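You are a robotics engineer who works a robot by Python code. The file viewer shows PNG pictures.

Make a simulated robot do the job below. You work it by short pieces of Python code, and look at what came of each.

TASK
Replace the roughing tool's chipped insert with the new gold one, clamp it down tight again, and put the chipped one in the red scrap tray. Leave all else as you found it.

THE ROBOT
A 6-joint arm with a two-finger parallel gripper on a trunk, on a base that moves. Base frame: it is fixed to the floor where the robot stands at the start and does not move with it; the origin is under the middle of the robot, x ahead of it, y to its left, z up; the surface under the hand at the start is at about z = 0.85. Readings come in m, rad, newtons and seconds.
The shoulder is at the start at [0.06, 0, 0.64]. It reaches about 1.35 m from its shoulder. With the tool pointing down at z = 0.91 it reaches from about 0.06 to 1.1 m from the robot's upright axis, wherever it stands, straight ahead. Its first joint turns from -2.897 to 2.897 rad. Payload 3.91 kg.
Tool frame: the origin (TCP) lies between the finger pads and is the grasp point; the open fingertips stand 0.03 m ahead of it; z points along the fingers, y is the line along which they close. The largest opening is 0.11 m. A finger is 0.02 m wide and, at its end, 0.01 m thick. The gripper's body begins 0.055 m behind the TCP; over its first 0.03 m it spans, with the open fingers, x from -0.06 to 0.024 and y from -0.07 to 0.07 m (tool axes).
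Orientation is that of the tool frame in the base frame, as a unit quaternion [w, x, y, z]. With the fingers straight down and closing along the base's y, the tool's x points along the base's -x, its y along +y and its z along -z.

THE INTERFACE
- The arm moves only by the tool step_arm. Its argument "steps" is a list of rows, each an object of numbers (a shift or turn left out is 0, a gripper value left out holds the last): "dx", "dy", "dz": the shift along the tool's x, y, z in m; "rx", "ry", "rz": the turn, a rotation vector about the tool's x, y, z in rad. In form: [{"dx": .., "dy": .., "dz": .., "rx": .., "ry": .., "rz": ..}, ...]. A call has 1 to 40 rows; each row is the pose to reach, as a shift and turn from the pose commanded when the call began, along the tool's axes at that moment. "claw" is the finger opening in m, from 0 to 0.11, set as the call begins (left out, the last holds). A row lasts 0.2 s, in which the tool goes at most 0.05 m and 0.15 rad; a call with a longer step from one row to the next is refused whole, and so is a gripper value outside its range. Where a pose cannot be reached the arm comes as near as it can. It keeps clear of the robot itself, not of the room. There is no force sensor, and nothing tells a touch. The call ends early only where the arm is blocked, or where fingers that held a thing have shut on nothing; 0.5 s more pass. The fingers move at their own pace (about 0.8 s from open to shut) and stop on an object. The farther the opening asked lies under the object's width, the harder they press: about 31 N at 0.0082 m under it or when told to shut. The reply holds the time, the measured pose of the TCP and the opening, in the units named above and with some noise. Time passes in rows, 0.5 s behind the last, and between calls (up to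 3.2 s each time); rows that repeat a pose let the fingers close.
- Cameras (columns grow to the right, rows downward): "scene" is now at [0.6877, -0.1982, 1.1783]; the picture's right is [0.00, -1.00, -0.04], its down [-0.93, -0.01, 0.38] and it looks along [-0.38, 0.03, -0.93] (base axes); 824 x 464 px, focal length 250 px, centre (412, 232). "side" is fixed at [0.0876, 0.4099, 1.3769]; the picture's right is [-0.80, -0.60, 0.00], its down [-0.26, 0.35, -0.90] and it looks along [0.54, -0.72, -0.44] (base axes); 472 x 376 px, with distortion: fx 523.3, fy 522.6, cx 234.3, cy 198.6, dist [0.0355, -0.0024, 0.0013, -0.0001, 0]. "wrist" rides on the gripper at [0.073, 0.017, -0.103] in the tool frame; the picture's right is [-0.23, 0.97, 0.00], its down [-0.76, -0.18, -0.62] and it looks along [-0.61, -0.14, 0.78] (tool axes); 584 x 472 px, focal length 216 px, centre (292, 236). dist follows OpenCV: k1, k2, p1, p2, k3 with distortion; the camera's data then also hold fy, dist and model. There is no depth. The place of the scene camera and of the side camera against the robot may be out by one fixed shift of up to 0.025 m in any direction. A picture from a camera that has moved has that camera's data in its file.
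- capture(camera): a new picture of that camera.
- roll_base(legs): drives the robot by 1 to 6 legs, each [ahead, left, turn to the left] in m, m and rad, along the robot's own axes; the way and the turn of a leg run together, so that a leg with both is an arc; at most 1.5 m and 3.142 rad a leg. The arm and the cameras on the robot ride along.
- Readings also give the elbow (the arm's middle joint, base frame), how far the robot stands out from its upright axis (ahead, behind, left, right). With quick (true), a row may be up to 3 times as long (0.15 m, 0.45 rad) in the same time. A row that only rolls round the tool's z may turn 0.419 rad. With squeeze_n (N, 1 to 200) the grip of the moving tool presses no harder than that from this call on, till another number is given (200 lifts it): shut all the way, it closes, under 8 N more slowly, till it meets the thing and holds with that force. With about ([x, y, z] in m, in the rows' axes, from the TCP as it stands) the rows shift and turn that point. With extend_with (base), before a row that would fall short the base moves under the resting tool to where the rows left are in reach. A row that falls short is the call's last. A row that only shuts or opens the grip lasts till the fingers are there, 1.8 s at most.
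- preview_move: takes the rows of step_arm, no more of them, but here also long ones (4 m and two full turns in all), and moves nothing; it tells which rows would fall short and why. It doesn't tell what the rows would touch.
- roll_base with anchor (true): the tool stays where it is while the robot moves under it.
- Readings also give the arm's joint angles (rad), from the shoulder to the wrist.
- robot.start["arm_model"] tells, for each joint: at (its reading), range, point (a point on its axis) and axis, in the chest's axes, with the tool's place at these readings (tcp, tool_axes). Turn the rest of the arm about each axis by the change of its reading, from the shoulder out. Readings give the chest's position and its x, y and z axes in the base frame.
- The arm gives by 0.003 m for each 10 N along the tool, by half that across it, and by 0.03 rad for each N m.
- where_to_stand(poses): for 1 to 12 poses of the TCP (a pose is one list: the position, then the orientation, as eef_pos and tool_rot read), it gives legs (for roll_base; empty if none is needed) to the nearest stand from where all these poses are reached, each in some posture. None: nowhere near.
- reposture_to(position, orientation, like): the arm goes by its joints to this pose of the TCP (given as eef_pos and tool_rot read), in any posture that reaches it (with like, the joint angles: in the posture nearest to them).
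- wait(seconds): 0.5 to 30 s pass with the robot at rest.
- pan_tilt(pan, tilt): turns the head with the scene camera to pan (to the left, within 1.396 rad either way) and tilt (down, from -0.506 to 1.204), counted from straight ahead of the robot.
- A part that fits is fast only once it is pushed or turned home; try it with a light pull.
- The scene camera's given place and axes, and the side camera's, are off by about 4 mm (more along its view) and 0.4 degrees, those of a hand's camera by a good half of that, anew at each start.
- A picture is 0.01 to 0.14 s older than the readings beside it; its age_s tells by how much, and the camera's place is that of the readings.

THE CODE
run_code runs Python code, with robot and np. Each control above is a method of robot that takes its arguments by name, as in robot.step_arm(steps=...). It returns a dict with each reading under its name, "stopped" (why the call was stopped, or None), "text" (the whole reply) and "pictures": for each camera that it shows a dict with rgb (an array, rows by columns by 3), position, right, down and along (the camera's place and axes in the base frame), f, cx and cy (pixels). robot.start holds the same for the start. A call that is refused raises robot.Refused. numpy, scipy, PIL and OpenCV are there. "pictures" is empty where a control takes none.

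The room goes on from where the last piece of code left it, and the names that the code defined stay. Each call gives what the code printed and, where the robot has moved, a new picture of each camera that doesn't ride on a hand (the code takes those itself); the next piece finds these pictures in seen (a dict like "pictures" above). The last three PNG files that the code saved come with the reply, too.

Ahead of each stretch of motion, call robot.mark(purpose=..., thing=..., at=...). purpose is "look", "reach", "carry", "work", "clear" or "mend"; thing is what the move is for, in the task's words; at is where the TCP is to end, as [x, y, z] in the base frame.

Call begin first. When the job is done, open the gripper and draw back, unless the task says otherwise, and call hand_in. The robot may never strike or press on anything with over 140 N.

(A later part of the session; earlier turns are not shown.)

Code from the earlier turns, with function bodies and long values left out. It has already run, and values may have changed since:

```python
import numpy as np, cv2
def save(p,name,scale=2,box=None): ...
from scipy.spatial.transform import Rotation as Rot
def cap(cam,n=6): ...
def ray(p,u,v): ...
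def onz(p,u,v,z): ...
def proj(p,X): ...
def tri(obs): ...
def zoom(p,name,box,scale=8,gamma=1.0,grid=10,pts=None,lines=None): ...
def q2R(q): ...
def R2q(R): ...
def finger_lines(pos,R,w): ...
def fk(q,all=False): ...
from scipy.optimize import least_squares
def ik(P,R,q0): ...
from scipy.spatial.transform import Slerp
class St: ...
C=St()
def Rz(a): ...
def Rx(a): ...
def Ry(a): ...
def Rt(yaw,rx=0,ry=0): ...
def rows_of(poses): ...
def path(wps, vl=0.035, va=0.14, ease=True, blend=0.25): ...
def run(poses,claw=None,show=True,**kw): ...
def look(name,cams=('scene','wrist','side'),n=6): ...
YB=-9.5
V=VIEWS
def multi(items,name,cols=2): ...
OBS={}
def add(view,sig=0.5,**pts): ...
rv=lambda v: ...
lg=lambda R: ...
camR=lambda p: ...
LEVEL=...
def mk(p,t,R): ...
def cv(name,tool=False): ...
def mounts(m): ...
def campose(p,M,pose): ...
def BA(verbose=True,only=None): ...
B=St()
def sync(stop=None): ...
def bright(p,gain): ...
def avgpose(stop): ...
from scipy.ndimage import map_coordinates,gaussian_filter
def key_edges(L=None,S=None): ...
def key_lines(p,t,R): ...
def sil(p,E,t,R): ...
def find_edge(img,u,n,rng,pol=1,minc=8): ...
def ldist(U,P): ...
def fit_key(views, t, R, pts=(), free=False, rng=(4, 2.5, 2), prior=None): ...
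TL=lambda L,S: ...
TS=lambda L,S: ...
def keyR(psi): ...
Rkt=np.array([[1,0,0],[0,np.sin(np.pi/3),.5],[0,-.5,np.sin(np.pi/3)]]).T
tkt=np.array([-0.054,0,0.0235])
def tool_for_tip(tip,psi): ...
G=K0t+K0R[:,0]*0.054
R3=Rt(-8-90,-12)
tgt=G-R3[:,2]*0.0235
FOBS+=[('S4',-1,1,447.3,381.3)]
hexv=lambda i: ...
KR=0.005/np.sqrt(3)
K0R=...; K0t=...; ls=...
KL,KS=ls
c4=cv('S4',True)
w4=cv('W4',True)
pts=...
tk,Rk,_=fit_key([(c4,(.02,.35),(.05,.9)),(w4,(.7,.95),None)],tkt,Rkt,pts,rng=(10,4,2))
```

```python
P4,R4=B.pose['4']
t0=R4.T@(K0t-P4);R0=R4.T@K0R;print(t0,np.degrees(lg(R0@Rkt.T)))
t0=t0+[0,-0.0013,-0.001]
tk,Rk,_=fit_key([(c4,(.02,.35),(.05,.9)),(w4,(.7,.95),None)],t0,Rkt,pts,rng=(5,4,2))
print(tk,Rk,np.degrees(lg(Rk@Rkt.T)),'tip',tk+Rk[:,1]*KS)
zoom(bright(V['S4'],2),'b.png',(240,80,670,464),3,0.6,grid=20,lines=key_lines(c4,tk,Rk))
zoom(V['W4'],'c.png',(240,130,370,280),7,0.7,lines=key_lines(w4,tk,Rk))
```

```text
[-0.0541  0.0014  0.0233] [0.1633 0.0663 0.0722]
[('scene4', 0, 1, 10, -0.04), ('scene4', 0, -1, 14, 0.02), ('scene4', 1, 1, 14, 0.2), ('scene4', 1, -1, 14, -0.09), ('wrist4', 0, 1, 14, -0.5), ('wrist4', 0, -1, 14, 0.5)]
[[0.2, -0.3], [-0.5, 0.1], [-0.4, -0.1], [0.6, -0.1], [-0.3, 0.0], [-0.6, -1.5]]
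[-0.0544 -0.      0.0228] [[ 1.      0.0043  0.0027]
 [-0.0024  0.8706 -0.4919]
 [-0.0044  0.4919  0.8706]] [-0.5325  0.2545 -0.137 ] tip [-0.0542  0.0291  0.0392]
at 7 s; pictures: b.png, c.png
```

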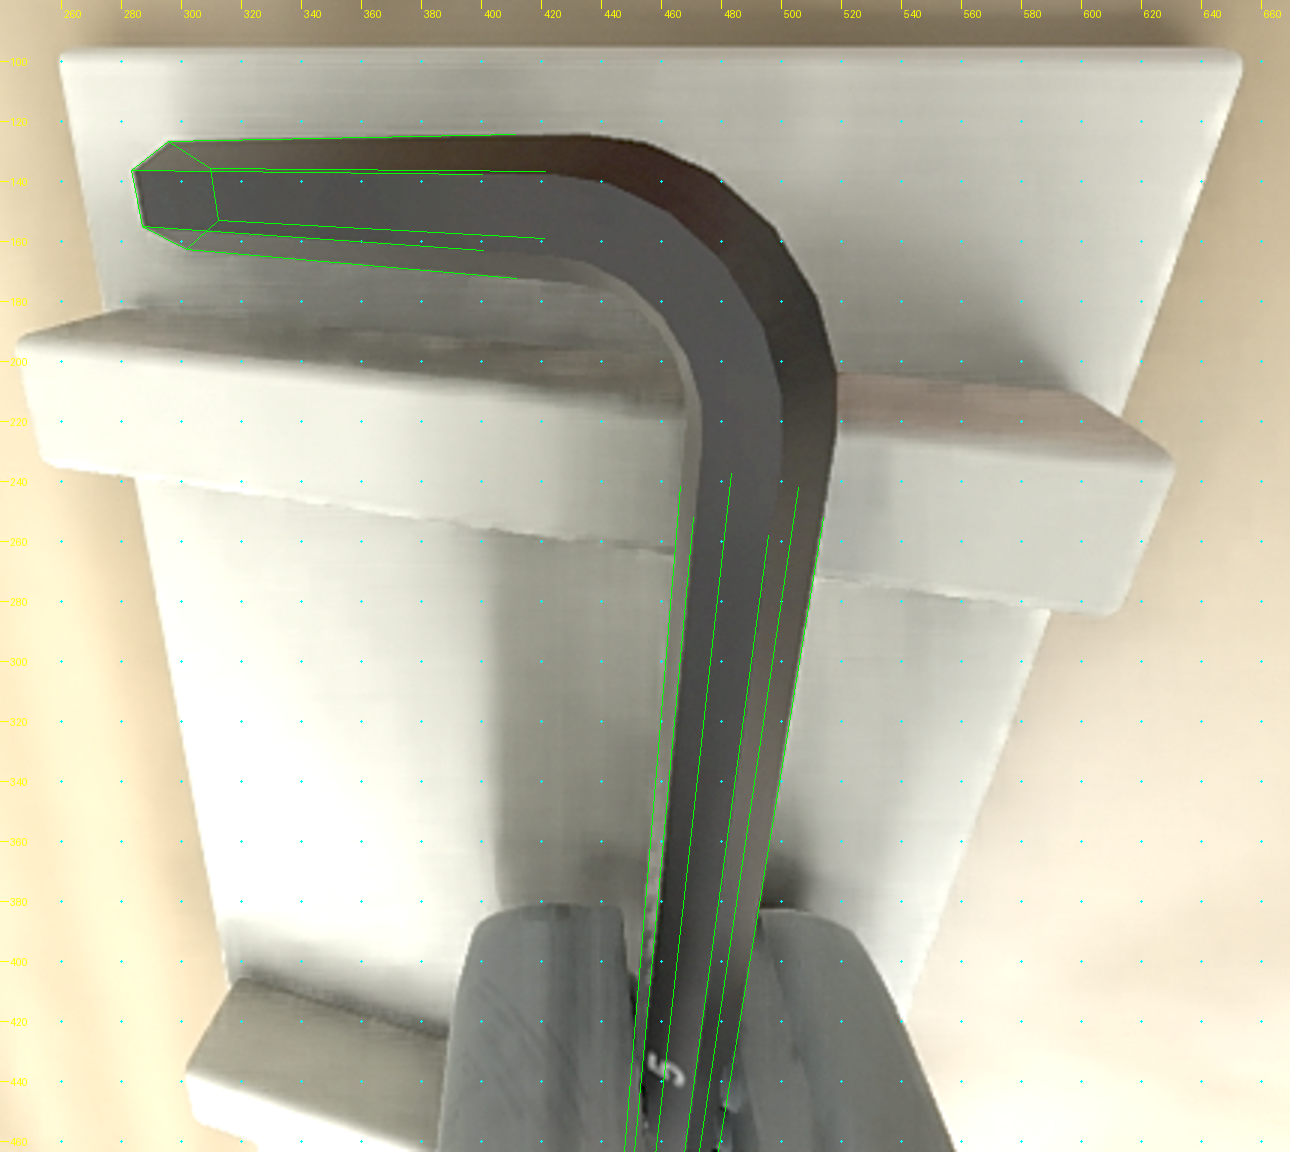

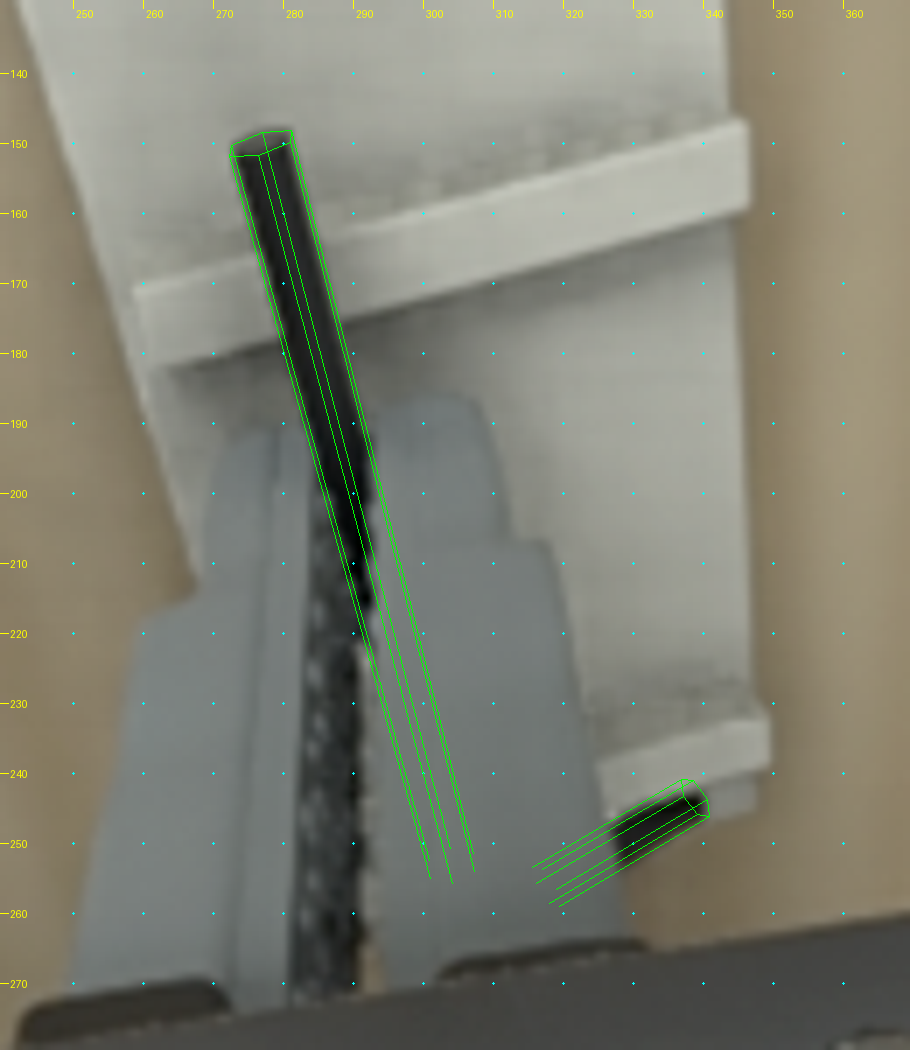

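```python
import itertools
def boxpts(xr,yr,zr,n=4): return np.array(list(itertools.product(np.linspace(*xr,n),np.linspace(*yr,n),np.linspace(*zr,n))))
HAND=np.vstack([boxpts((-.026,.026),(-.072,.072),(-.115,-.053),6),boxpts((-.12,-.05),(-.045,.045),(-.12,-.03)),boxpts((.06,.11),(0,.04),(-.14,-.09))])
FING=boxpts((-.01,.01),(-.016,.016),(-.05,.03))
SC=B.X['screw'].copy();RB=Rz(YB)
def sdbox(P,lo,hi):
    d=np.maximum(np.array(lo)-P,P-np.array(hi));return np.linalg.norm(np.maximum(d,0),axis=1)+np.minimum(d.max(1),0)
def clear(poses,pts=HAND):
    out=[]
    for P,R in poses:
        X=(pts@R.T+P-[SC[0],SC[1],0])@RB
        d=[X[:,2].min()-0.851,sdbox(X,(-.017,-.07,.87),(.017,.047,.938)).min(),sdbox(X,(-.032,-.125,.85),(.032,-.04,.933)).min(),
           ((0.245+0.33*(X[:,2]-.85))-X[:,0]).min()*.95,sdbox(X,(.1,-.17,.85),(.2,-.06,.88)).min(),sdbox(X,(-.08,.2,.85),(.25,.39,.92)).min(),(X[:,1]+.25).min()]
        out.append(min(d))
    return np.round(np.array(out)*1e3).astype(int)
def joints(poses):
    q=C.q.copy();Q=[];M=[]
    for P,R in poses:q,m,e=ik(P,R,q);Q.append(q);M.append(m)
    return np.array(Q),round(min(M),2)
def tool_for_tip(tip,psi):
    R=keyR(psi)@Rk.T;return np.array(tip)-R@(tk+Rk[:,1]*KS),R
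KEYHAND0=(tk.copy(),Rk.copy())
sync('4')
Pe,Re=tool_for_tip(SC+[0,0,0.010],175)
sl=Slerp([0,1],Rot.from_matrix([C.R,Re]))
ps=path([(C.P+[-0.003,0,0.045],C.R),(np.array([0.53,-0.115,1.025]),sl(0.55).as_matrix()),(Pe+[0.012,0,0.028],sl(.97).as_matrix()),(Pe,Re)],blend=0.5)
keypts=np.array([tk,tk+Rk[:,1]*KS,tk+Rk[:,0]*KL])
print(len(ps),clear(ps),clear(ps,np.vstack([FING,keypts])),joints(ps)[1],joints(ps)[0][-1])
assert clear(ps).min()>10 and clear(ps,np.vstack([FING,keypts])).min()>5
robot.mark(purpose='carry',thing='hex key to the clamp screw',at=Pe.tolist())
r=run(ps)
look('5');print(avgpose('5'))
save(V['S5'],'a.png',2);save(V['W5'],'b.png',2)
```

```text
17 [ 44  53  59  70  83  98 108 113 120 119 111 102  93  80  69  51  36] [20 40 51 63 74 66 58 50 48 51 51 50 51 51 41 26  9] 0.33 [-0.1723 -0.3617  0.      2.233  -1.0052  1.6347  0.3912]
t 11.2 pos [ 0.4093 -0.1158  0.9919] err mm [-0.48 -0.99  0.2 ] rot err deg [-0.18  0.19 -0.03] w 0.0041 q [-0.171 -0.365  0.     2.236 -1.009  1.635  0.387]
[[-0.2, -0.4, 0.1], [0.2, 0.3, -0.1], [-0.0, 0.2, 0.0]]
at 11 s; pictures: scene, side, a.png, b.png
```

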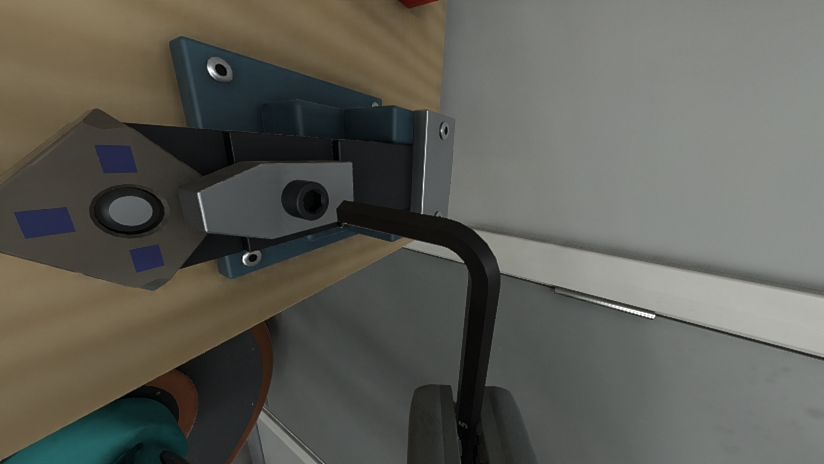

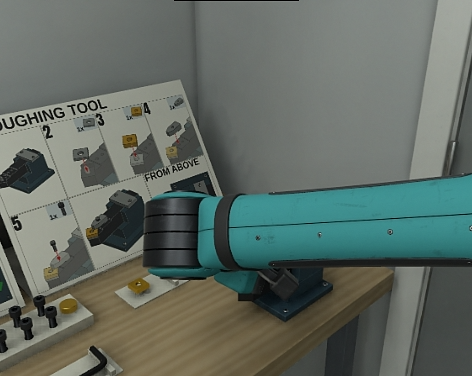

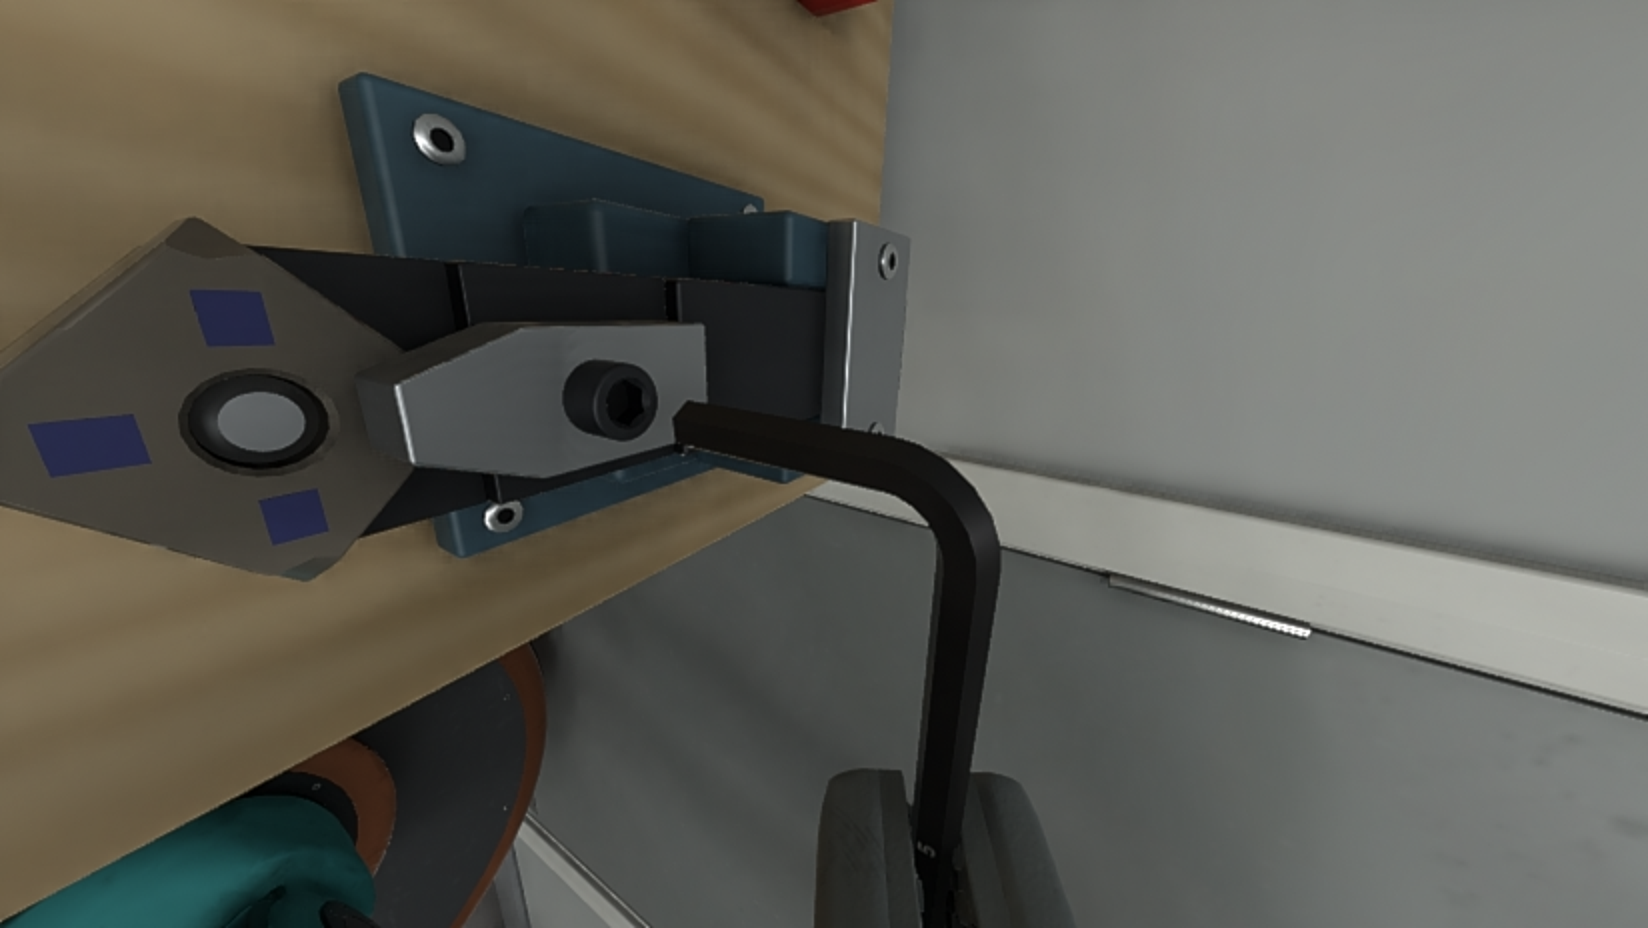

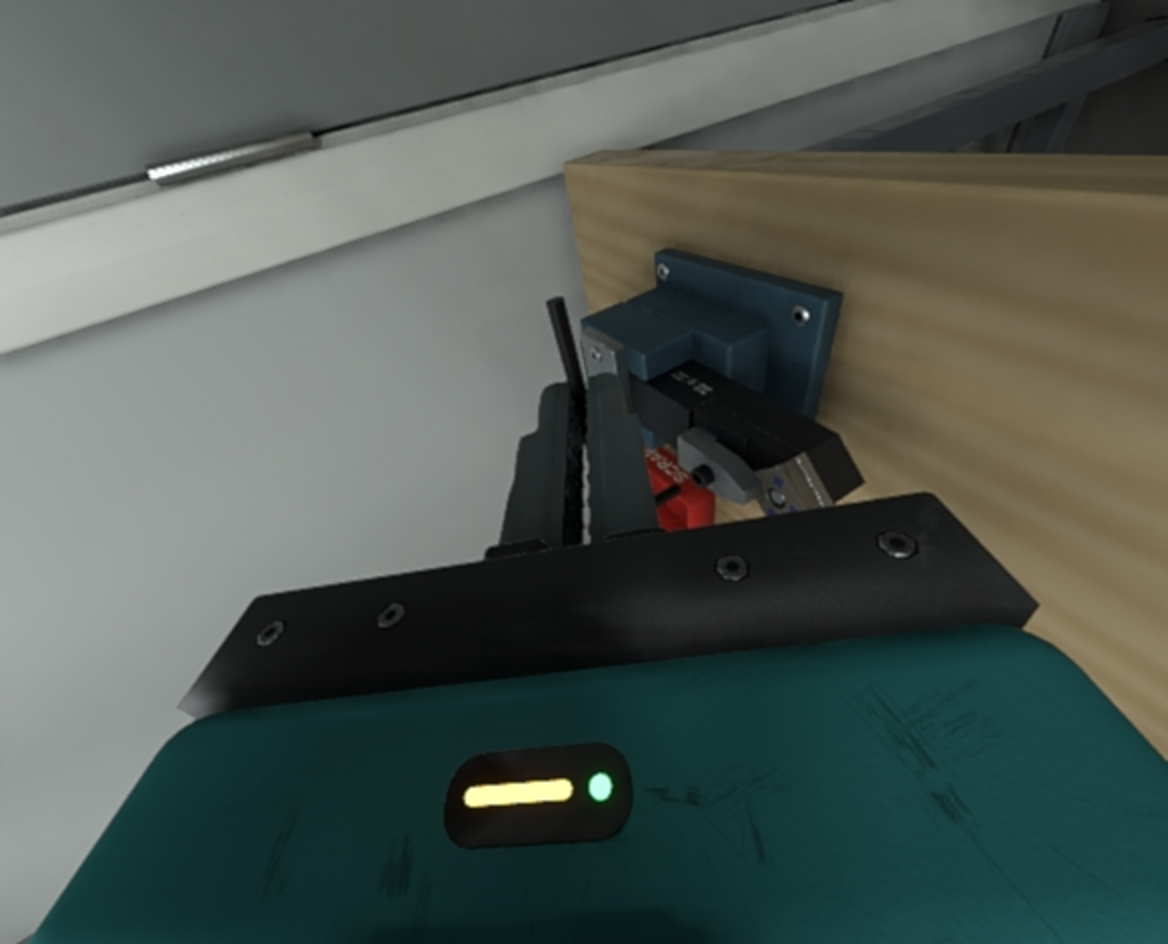

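```python
look('5',n=12);avgpose('5')
for c in 'SWD':V[c+'5']['w']+=0.0016
zoom(bright(V['S5'],3),'a.png',(270,150,375,240),12,0.6,lines=key_lines(cv('S5',True),tk,Rk))
zoom(bright(V['S5'],1.5),'b.png',(0,40,470,300),3,0.7,grid=20,pts=proj(cv('S5'),[B.X[k] for k in ['b1','b2','t1','t2','screw','pin','bf','bt','bn','cnf','cnn','csf','crf','crn']]))
zoom(bright(V['W5'],1.7),'c.png',(280,115,440,270),8,0.7)
for k in ['b1','b2','t1','t2','screw','pin','bf','bt','bn','cnf','cnn','csf','crf','crn']:print(k,proj(cv('S5'),B.X[k]),proj(cv('W5'),B.X[k]))
```

```text
b1 [[213.3005  71.3964]] [[388.3653 225.7646]]
b2 [[372.2425 109.5372]] [[334.2303 192.715 ]]
t1 [[441.0746 131.7318]] [[303.3666 211.6527]]
t2 [[434.6842 220.5531]] [[297.0807 176.6823]]
screw [[303.7001 206.0819]] [[348.4752 238.7423]]
pin [[117.4932 217.5198]] [[388.1631 247.6337]]
bf [[102.013  164.4409]] [[385.7336 256.1219]]
bt [[ 27.994  230.0626]] [[397.0377 255.3499]]
bn [[135.1425 264.2001]] [[388.4958 239.9598]]
cnf [[186.5408 196.0522]] [[370.4901 252.4825]]
cnn [[193.9117 237.3281]] [[371.5109 246.0703]]
csf [[253.2379 166.5002]] [[359.3511 247.917 ]]
crf [[345.8204 163.22  ]] [[338.8627 231.739 ]]
crn [[347.9787 220.0486]] [[338.2292 217.0865]]
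at 11 s; pictures: a.png, b.png, c.png
```

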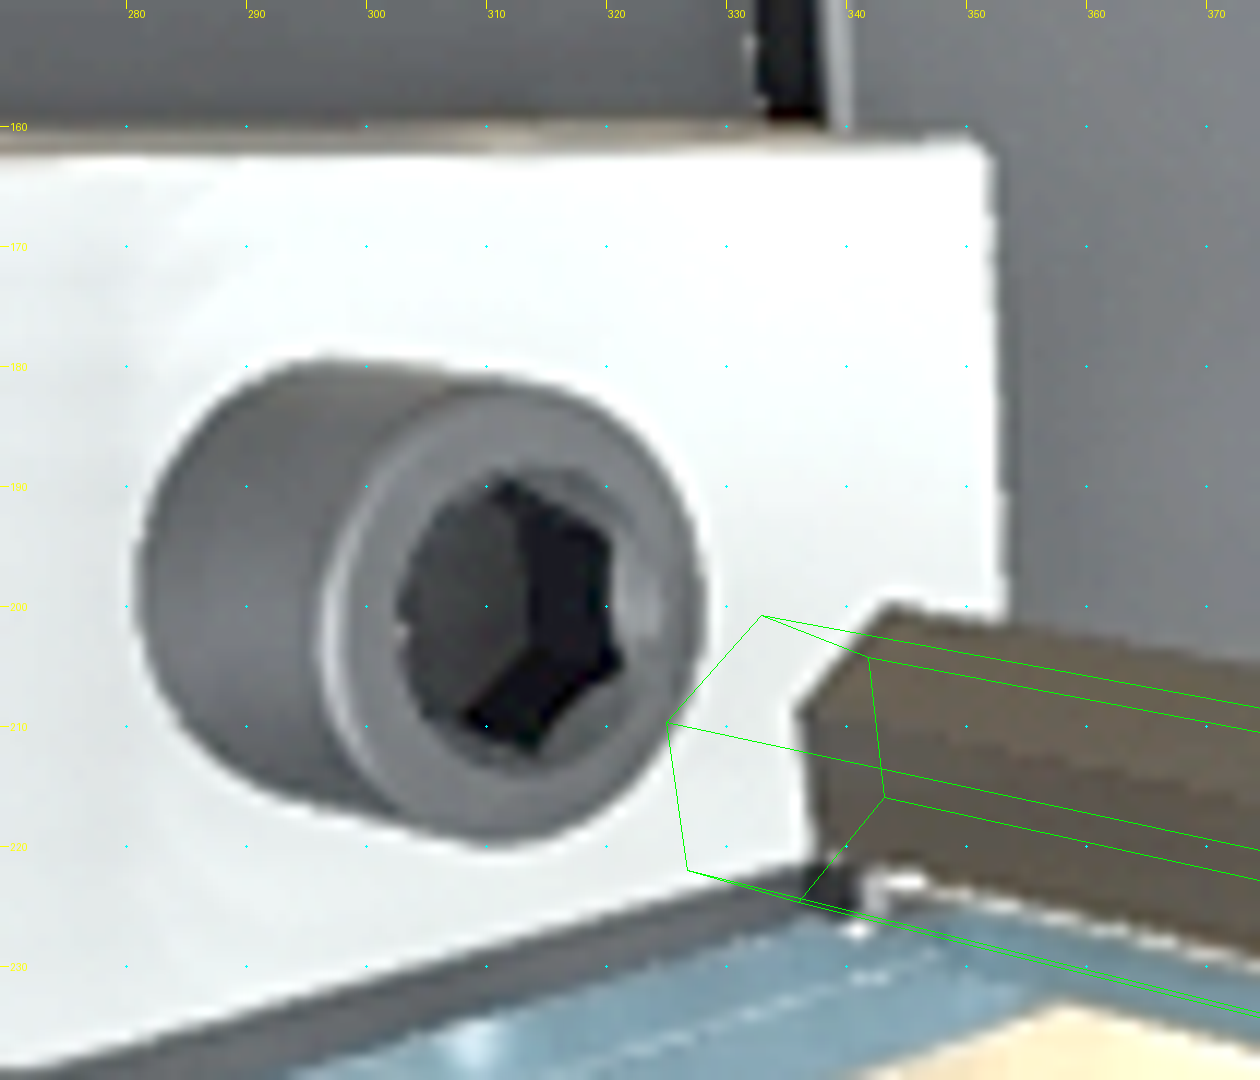

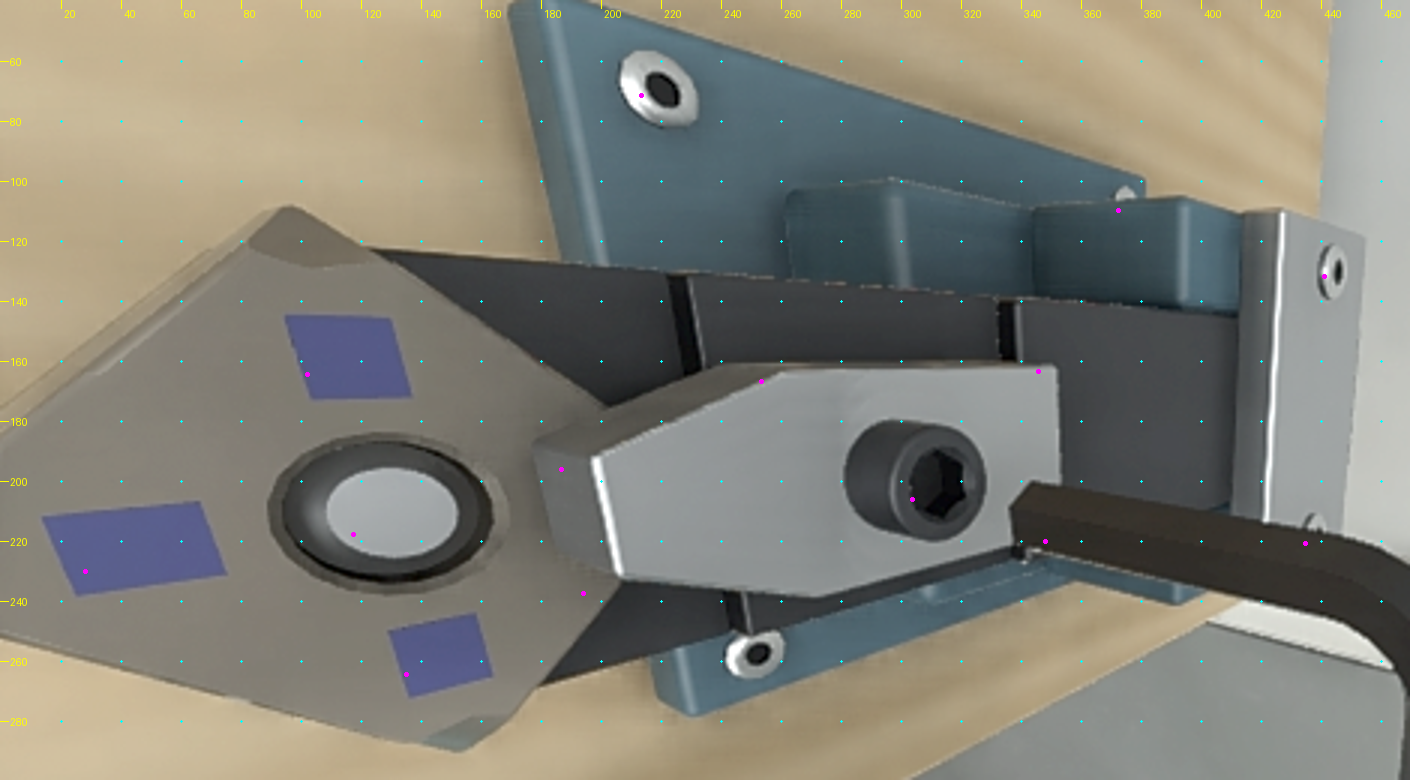

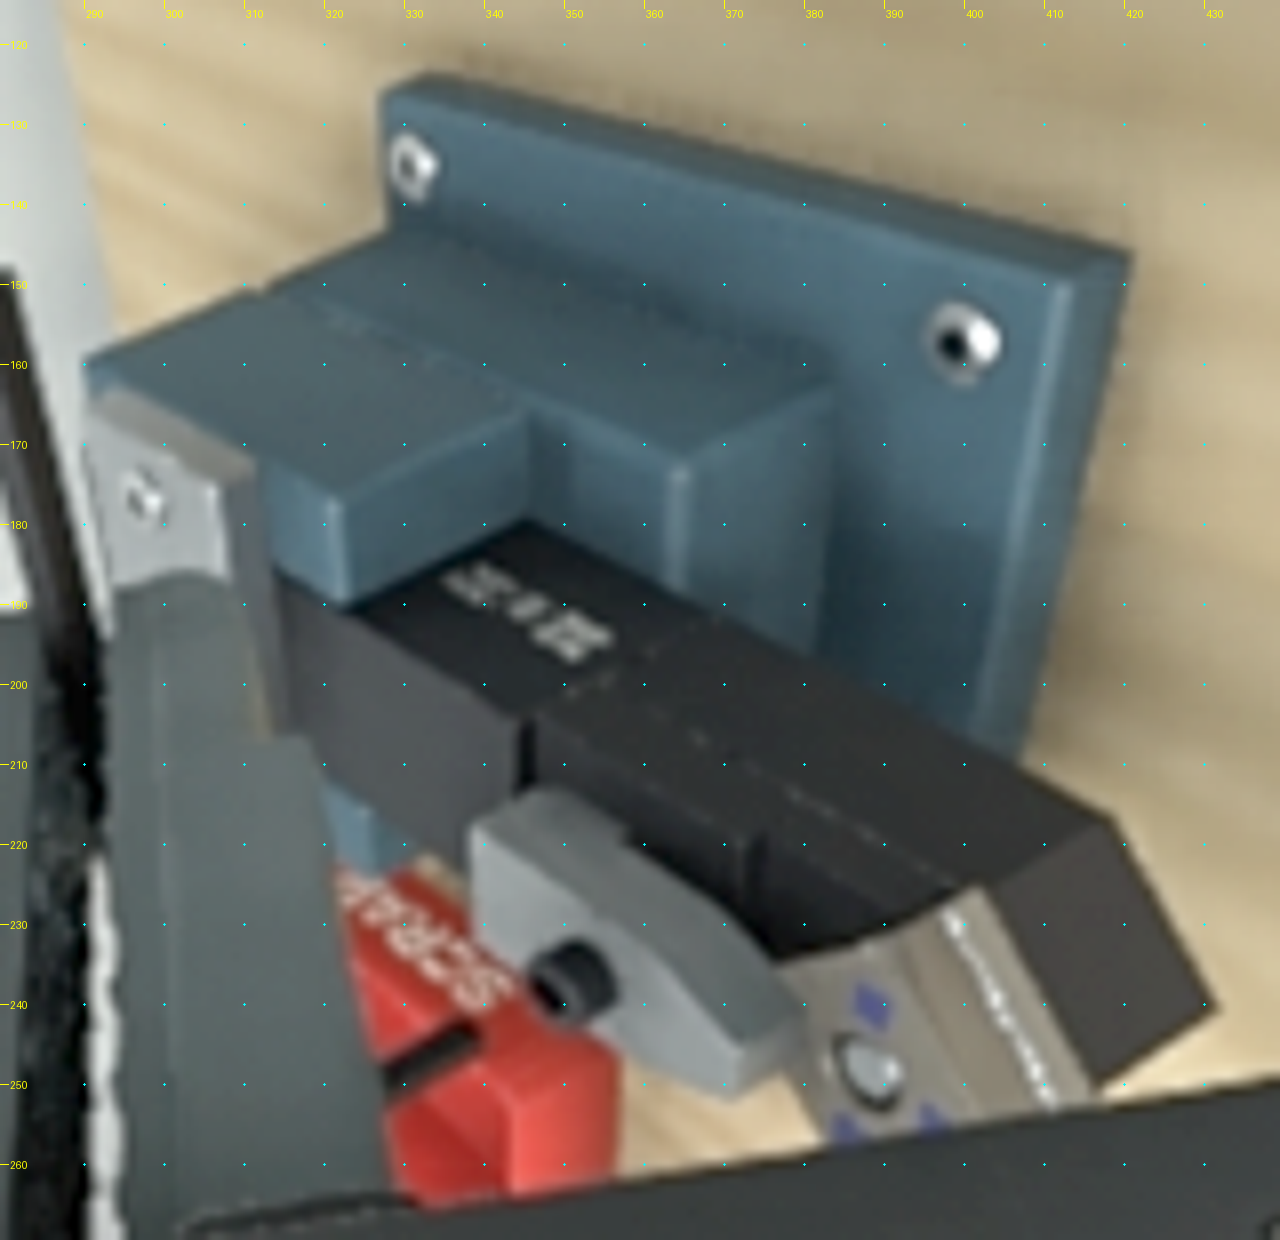

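```python
def diag(c):
    h=[np.r_[x,1] for x in c];x=np.cross(np.cross(h[0],h[2]),np.cross(h[1],h[3]));return tuple(x[:2]/x[2])
add('S5',sig=.7,bf=diag([(94.3,144.3),(129.7,145.3),(137,172),(103,172.7)]),bt=diag([(13.3,211.7),(66.3,206.3),(75.7,231),(25.3,238.3)]),bn=diag([(128.7,249.7),(158.3,243.7),(164,264.7),(136,272.3)]),
 pin=(131,210.5,1),screw=(312.8,201.0),b1=(220.2,69.5),b3=(252.3,257.3),t1=(445.2,130),cnf=(198.5,191.3,1.5),cnn=(206.3,233,1.5),csf=(259.5,162.8,2),crf=(351.7,161,1))
add('W5',b3=(398.5,157.2),t2=(296.8,176.5),screw=(348.5,238.7),pin=(387.6,248),bn=(388.5,240.1),cnf=(370.3,252.7,1),cnn=(371.7,246.3,1),crn=(338.2,217.7))
LEVEL[2].append('b3')
zoom(bright(V['S5'],1.5),'a.png',(400,370,520,450),8,0.7)
FOBS+=[('S5',-1,1,451.3,385.0)]
BA(only=['screw','pin','gold','lab','A','r1a','bf','bt','bn','cnf','cnn','csf','crf','crn','b1','b3'])
```

```text
S0 rms 0.23 []
D0 rms 0.25 []
W0 rms 0.27 []
S1 rms 0.25 []
W1 rms 0.23 []
S2 rms 0.37 [('r1c', [-0.0, 1.1]), ('kshort', [-1.0, 0.3])]
W2 rms 0.32 [('csf', [-1.1, -0.8])]
S3 rms 0.73 [('r1c', [-0.1, -2.3])]
S4 rms 0.5 [('r1c', [0.3, -1.1])]
W4 rms 0.19 []
S5 rms 0.51 [('csf', [2.3, 0.0])]
W5 rms 0.2 []
finger [('S0', [-2.1, 0.7]), ('S0', [1.3, -0.5]), ('S1', [-0.6, -0.1]), ('S1', [0.2, -0.4]), ('W0', [-0.3, -0.3]), ('W0', [0.5, 0.5]), ('W0', [0.0, -0.4]), ('W1', [-0.2, -0.3]), ('W1', [0.0, 0.0]), ('S2', [0.3, -0.5]), ('S2', [-0.7, -0.6]), ('W2', [0.3, -0.7]), ('W2', [-0.3, -0.2]), ('S4', [2.8, 0.1]), ('S5', [-0.9, -0.6])]
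mounts [[ 0.0002 -0.0011  0.     -0.0012 -0.0004  0.0032]
 [ 0.0001 -0.0009  0.0012 -0.0021  0.0063 -0.0041]
 [ 0.0007 -0.0016 -0.0017 -0.0045 -0.0003  0.0025]] [ 0.0083  0.0063 -0.0061]
stop 0 [ 0.0001 -0.0003  0.0003 -0.001   0.0002 -0.0004] vs cmd [ 0.0005 -0.0006  0.0002] [-0.0019  0.0005 -0.0003]
stop 1 [ 0.0001  0.0003 -0.0001  0.0003  0.0003 -0.0004] vs cmd [-0.0008 -0.0016  0.0013] [-0.0039  0.0008 -0.0021]
stop 2 [ 0.0001  0.     -0.0003 -0.0005 -0.0002 -0.0001] vs cmd [0.0018 0.0011 0.    ] [ 0.0042 -0.0016 -0.0002]
stop 3 [ 0.0001 -0.0001  0.0001  0.0001 -0.0001  0.0002] vs cmd [-0.001   0.0004 -0.    ] [-0.0037 -0.0036 -0.0002]
stop 4 [-0.     -0.0001 -0.0001  0.0002  0.0001  0.0007] vs cmd [-0.0012  0.0003 -0.0006] [-0.0035 -0.0029  0.0003]
stop 5 [-0.0004  0.0002  0.0001  0.0008 -0.      0.0004] vs cmd [-0.0007 -0.0003  0.0002] [-0.0018  0.0027  0.0012]
A [ 0.6778 -0.0367  0.852 ]
gold [ 0.6438 -0.06    0.8686]
b1 [ 0.4999 -0.1642  0.8633]
screw [ 0.4626 -0.1394  0.9372]
pin [ 0.4673 -0.112   0.9206]
bf [ 0.4767 -0.1136  0.9216]
bt [ 0.469  -0.1026  0.9216]
bn [ 0.458  -0.1104  0.9215]
cnf [ 0.4702 -0.1199  0.9314]
csf [ 0.4729 -0.1331  0.9314]
crf [ 0.4682 -0.1609  0.9313]
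crn [ 0.4505 -0.1579  0.9314]
lab [ 0.6186 -0.1464  0.8668]
r1a [ 0.6498 -0.1888  0.8608]
cnn [ 0.4622 -0.1183  0.9313]
b3 [ 0.4189 -0.1506  0.8633]
at 11 s; pictures: a.png
```

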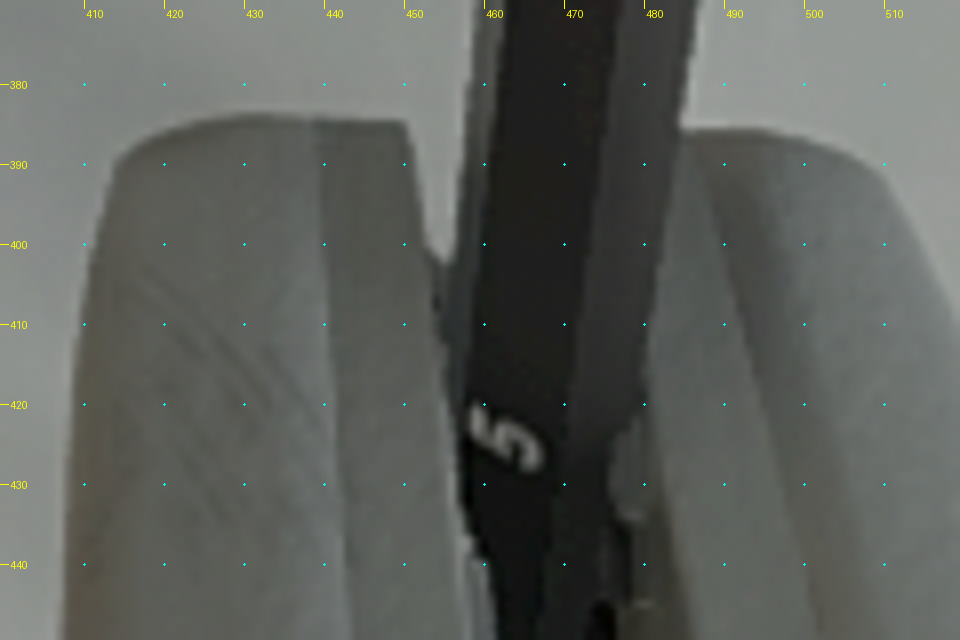

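```python
c5=cv('S5',True);w5=cv('W5',True)
pts=[(c5,hexv(3),343.5,199.7),(c5,hexv(4),335.8,208.5),(w5,TL,277,150),(w5,TS,338.8,243.4)]
tk,Rk,_=fit_key([(c5,(.02,.35),(.05,.9)),(w5,(.7,.95),(.6,.9))],tk,Rk,pts,rng=(3,2,2))
print(tk,np.degrees(lg(Rk@Rkt.T)),'tip',tk+Rk[:,1]*KS)
SC=B.X['screw'].copy()
P5,R5=B.pose['5'];tip=P5+R5@(tk+Rk[:,1]*KS);KW=R5@Rk
print('tip',tip,'tip-screw',(tip-SC)*1e3,'axis',KW[:,1],'psi',np.degrees(np.arctan2(KW[1,0],KW[0,0])))
for uv in [(312,189.3),(320.5,194.3),(321.5,204.8),(314,212.5)]:
    d=onz(cv('S5'),*uv,SC[2]-0.0002)-SC;print(np.round(np.hypot(*d[:2])*1e3,2),np.degrees(np.arctan2(d[1],d[0]))%60)
def circ(c,r,n=37,a0=0): 
    a=np.radians(a0)+np.linspace(0,2*np.pi,n);return np.array(c)+np.stack([r*np.cos(a),r*np.sin(a),0*a],1)
def screw_lines(p,c,a0): return [proj(p,circ(c-[0,0,.0003],.005)),proj(p,circ(c-[0,0,.006],.005)),proj(p,circ(c,.0033)),proj(p,circ(c-[0,0,.0003],.003,7,a0))]
zoom(bright(V['S5'],3),'a.png',(270,170,375,240),12,0.6,lines=key_lines(c5,tk,Rk)+screw_lines(cv('S5'),SC,51))
```

```text
[('scene5', 0, 1, 14, -0.01), ('scene5', 0, -1, 14, 0.09), ('scene5', 1, 1, 14, -0.24), ('scene5', 1, -1, 14, 0.4), ('wrist5', 0, 1, 14, -0.31), ('wrist5', 0, -1, 14, 0.29), ('wrist5', 1, 1, 14, -0.2), ('wrist5', 1, -1, 14, 0.85)]
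[[-0.3, -0.8], [-0.2, -0.9], [-0.1, -0.3], [-0.4, -0.1]]
[-0.0543 -0.0002  0.0228] [-0.129   0.2767  0.0425] tip [-0.0542  0.0288  0.0395]
tip [ 0.4615 -0.1399  0.9475] tip-screw [-1.056  -0.4613 10.3165] axis [-0.0008 -0.0091 -1.    ] psi 174.96136442325403
2.97 44.61730295170607
3.08 47.695905861756344
3.11 54.78317350449579
2.96 56.50653747799302
at 11 s; pictures: a.png
```

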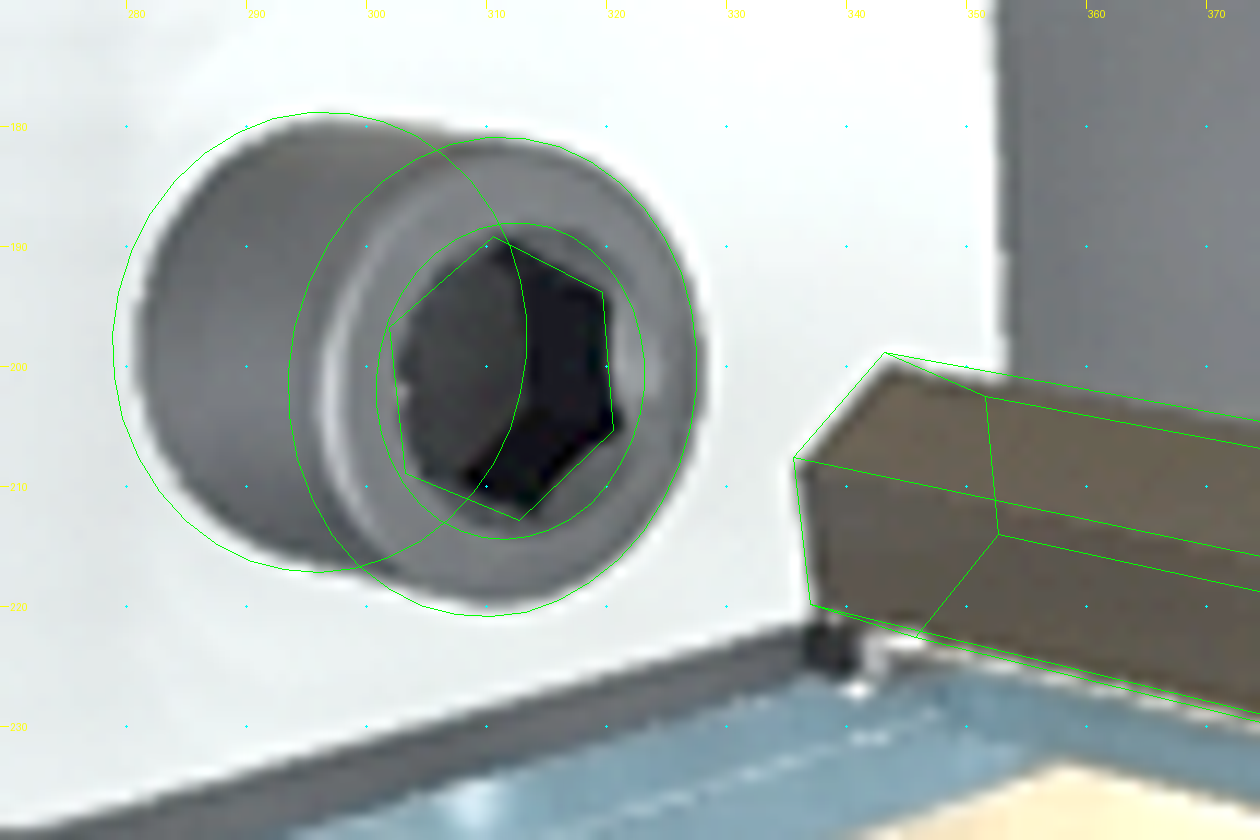

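```python
_look=look
def look(name,cams=('scene','wrist','side'),n=6):
    _look(name,cams,n);avgpose(name)
    for c in 'SWD':
        if c+name in V: V[c+name]['w_raw']=V[c+name]['w'];V[c+name]['w']+=0.0016
    B.pose.pop(name,None)
def rays(p,U):
    d=((U[:,0:1]-p['cx'])/p['f'])*p['right']+((U[:,1:2]-p['cy'])/p['f'])*p['down']+p['along'];return d
def match(ref,new,X,half=9,rng=8):
    u=proj(new,X)[0];c=np.round(u).astype(int);H,Wd=new['rgb'].shape[:2];m=half+rng
    if (X-new['position'])@new['along']<0 or c[0]<m or c[1]<m or c[0]>=Wd-m or c[1]>=H-m:return None
    g=np.stack(np.meshgrid(np.arange(-half,half+1),np.arange(-half,half+1)),-1).reshape(-1,2)+u
    d=rays(new,g);Pw=new['position']+d*((X[2]-new['position'][2])/d[:,2:3]);ur=proj(ref,Pw)
    T=np.stack([map_coordinates(ref['rgb'][...,k].astype(np.float32),[ur[:,1],ur[:,0]],order=1,mode='nearest') for k in range(3)],-1).reshape(2*half+1,2*half+1,3)
    I=new['rgb'][c[1]-m:c[1]+m+1,c[0]-m:c[0]+m+1].astype(np.float32)
    S=cv2.matchTemplate(I,T,cv2.TM_CCOEFF_NORMED);j,i=np.unravel_index(S.argmax(),S.shape)
    if min(i,j)==0 or max(i,j)==2*rng:return None
    A=np.array([[x*x,y*y,x*y,x,y,1] for y in(-1,0,1) for x in(-1,0,1)]);k=np.linalg.lstsq(A,S[j-1:j+2,i-1:i+2].ravel(),rcond=None)[0]
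    off=np.linalg.solve([[2*k[0],k[2]],[k[2],2*k[1]]],[-k[3],-k[4]])
    if abs(off).max()>1:return None
    return c+np.array([i,j])-rng+off,S.max()
def locate(stop,feats,minc=0.85,rng=12,quiet=False):
    w=V['W'+stop];M=mounts(B.m)
    for rg in(rng,3):
        ob=[]
        for ref,X in feats:
            nv=ref[0]+stop;m=match(cv(ref),cv(nv),X,half=10 if ref[0]=='S' else 5,rng=rg if ref[0]=='S' else min(rg,4))
            if m and m[1]>minc:ob.append((nv,X,m[0]))
        def f(x):
            ps=(w['tcp']+x[:3],rv(x[3:])@w['R'])
            return np.concatenate([x/np.repeat([.0007,.002],3)]+[(proj(mk(V[v],*campose(V[v],M,ps)),X)[0]-u)/.4 for v,X,u in ob])
        o=least_squares(f,np.zeros(6),loss='soft_l1',f_scale=1.5,x_scale=1e-3);B.pose[stop]=(w['tcp']+o.x[:3],rv(o.x[3:])@w['R'])
    e=np.linalg.norm(f(o.x)[6:].reshape(-1,2),axis=1)*.4
    if not quiet:print('locate',stop,len(ob),'of',len(feats),'res',np.round(e,1),'corr mm',np.round(o.x[:3]*1e3,2),'deg',np.round(np.degrees(o.x[3:]),2),'vs cmd',np.round((B.pose[stop][0]-w['cP'])*1e3,2))
s5=cv('S5');w5w=cv('W5')
F5=[('S5',onz(s5,u,v,0.9216)) for u,v in [(94.3,144.3),(129.7,145.3),(137,172),(103,172.7),(66.3,206.3),(75.7,231),(128.7,249.7),(158.3,243.7),(164,264.7),(136,272.3)]]
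F5+=[('S5',onz(s5,*OBS[('S5',k)][:2],B.X[k][2])) for k in['b1','b3','t1','cnf','cnn','crf']]+[('W5',onz(w5w,*OBS[('W5',k)][:2],B.X[k][2])) for k in['b3','t2','pin','bn','crn']]+[('W5',onz(w5w,330.3,135,.8633))]
def tipinfo(stop):
    P,R=B.pose[stop];tip=P+R@(tk+Rk[:,1]*KS);KW=R@Rk
    print('tip-screw mm',np.round((tip-SC)*1e3,2),'axis',KW[:,1],'psi',round(np.degrees(np.arctan2(KW[1,0],KW[0,0]))%360,1));return tip
SC=onz(s5,313.2,201.1,0.9373);print(SC)
sync('5')
Pe,Re=tool_for_tip(SC+[0,0,0.0018],170.5)
robot.mark(purpose='carry',thing='hex key into the clamp screw',at=Pe.tolist())
r=run(path([(Pe,Re)],vl=0.005))
look('6');locate('6',F5);tipinfo('6')
def ksview(stop,a0=50.5,lines=True):
    sv=cv('S'+stop);wv=cv('W'+stop);u=proj(sv,SC)[0].astype(int);w_=proj(wv,SC)[0].astype(int)
    zoom(bright(V['S'+stop],3),'a.png',(u[0]-50,u[1]-35,u[0]+65,u[1]+40),10,0.6,lines=key_lines(cv('S'+stop,True),tk,Rk)+screw_lines(sv,SC,a0)[3:] if lines else None)
    zoom(bright(V['W'+stop],2),'b.png',(w_[0]-28,w_[1]-20,w_[0]+28,w_[1]+20),14,0.6)
ksview('6')
```

```text
[ 0.4626 -0.1396  0.9373]
t 12.2 pos [ 0.4127 -0.1104  0.9849] err mm [0.49 0.83 1.23] rot err deg [-0.08  0.11  0.09] w 0.0041 q [-0.169 -0.332  0.     2.222 -0.974  1.679  0.443]
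locate 6 19 of 22 res [0.3 0.  0.1 0.2 0.  0.  0.1 0.2 0.2 0.1 0.1 0.4 0.2 0.2 0.  0.1 0.3 0.4 0.1] corr mm [ 0.06  0.02 -0.22] deg [0.02 0.03 0.01] vs cmd [0.7  0.92 0.55]
tip-screw mm [0.69 1.05 2.26] axis [-0.0018 -0.0001 -1.    ] psi 170.7
at 12 s; pictures: scene, side, a.png, b.png
```

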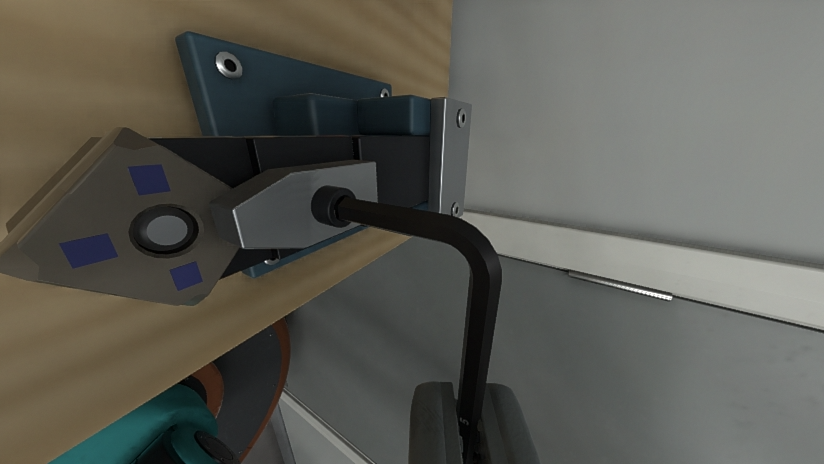

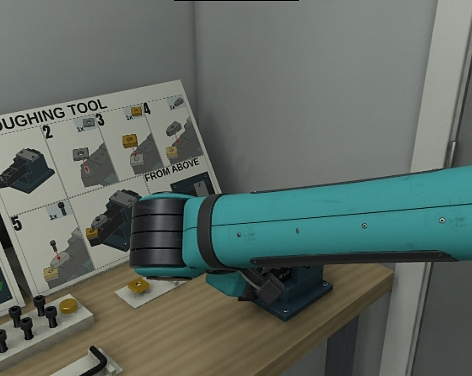

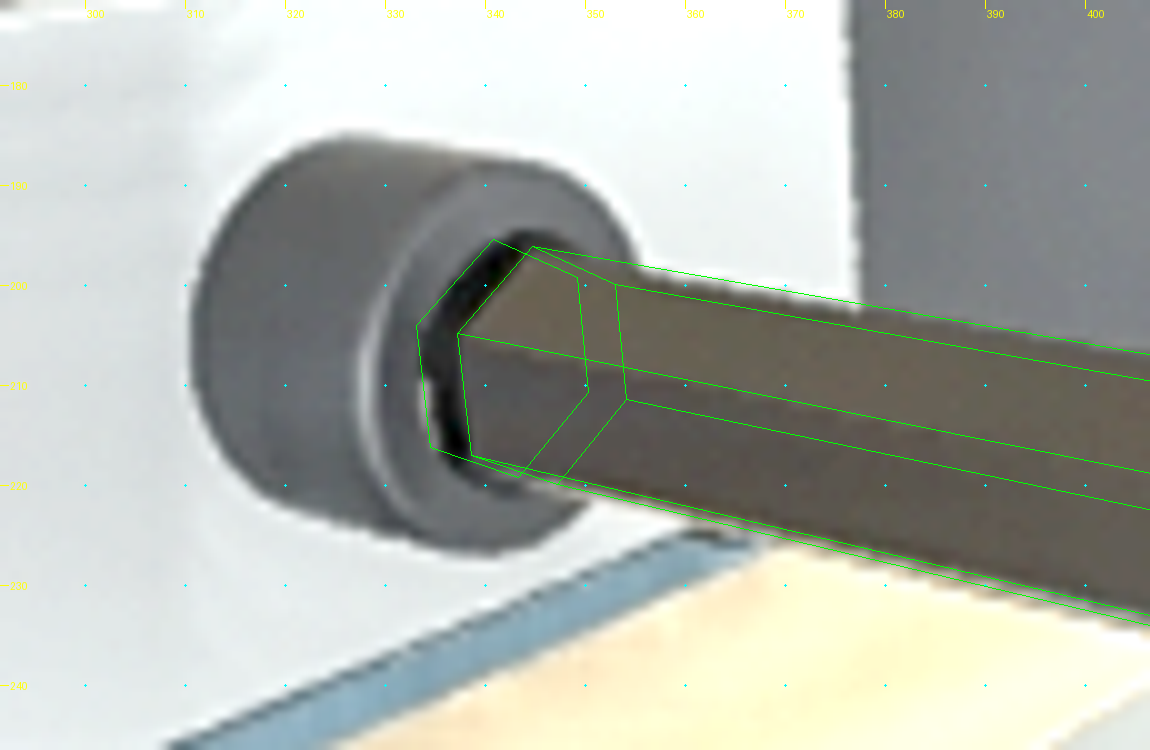

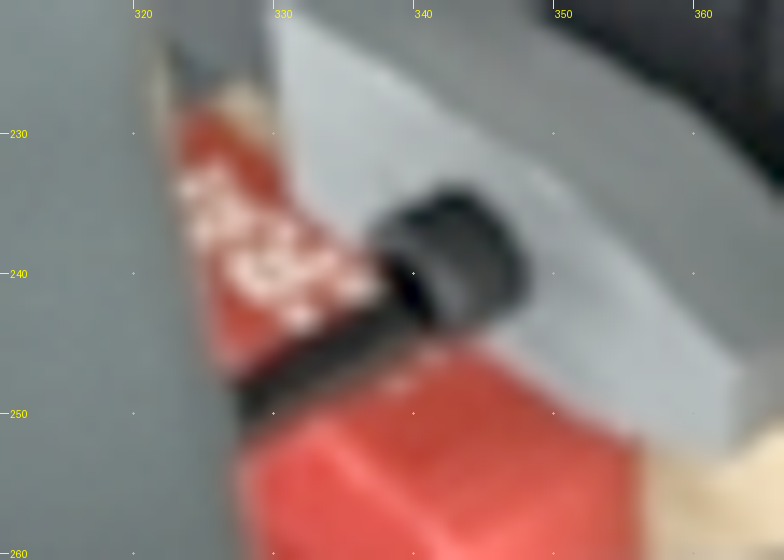

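```python
sync('6')
Pe,Re=tool_for_tip(SC+[0,0,0.0006],170.5)
r=run([(Pe,Re)])
look('7');locate('7',F5);tipinfo('7');ksview('7')
```

```text
t 12.8 pos [ 0.4138 -0.112   0.9813] err mm [ 1.59 -0.77 -1.17] rot err deg [-0.08  0.14 -0.32] w 0.0041 q [-0.166 -0.326  0.     2.224 -0.97   1.679  0.449]
locate 7 20 of 22 res [0.1 0.1 0.1 0.1 0.1 0.1 0.1 0.1 0.2 0.3 0.1 0.1 0.3 0.2 0.2 0.1 0.2 0.2 0.2 0.2] corr mm [-0.09  0.14 -0.02] deg [0.02 0.03 0.  ] vs cmd [ 0.77 -0.19 -0.51]
tip-screw mm [ 0.47 -0.45 -0.08] axis [-0.0031  0.0005 -1.    ] psi 170.2
at 13 s; pictures: scene, side, a.png, b.png
```

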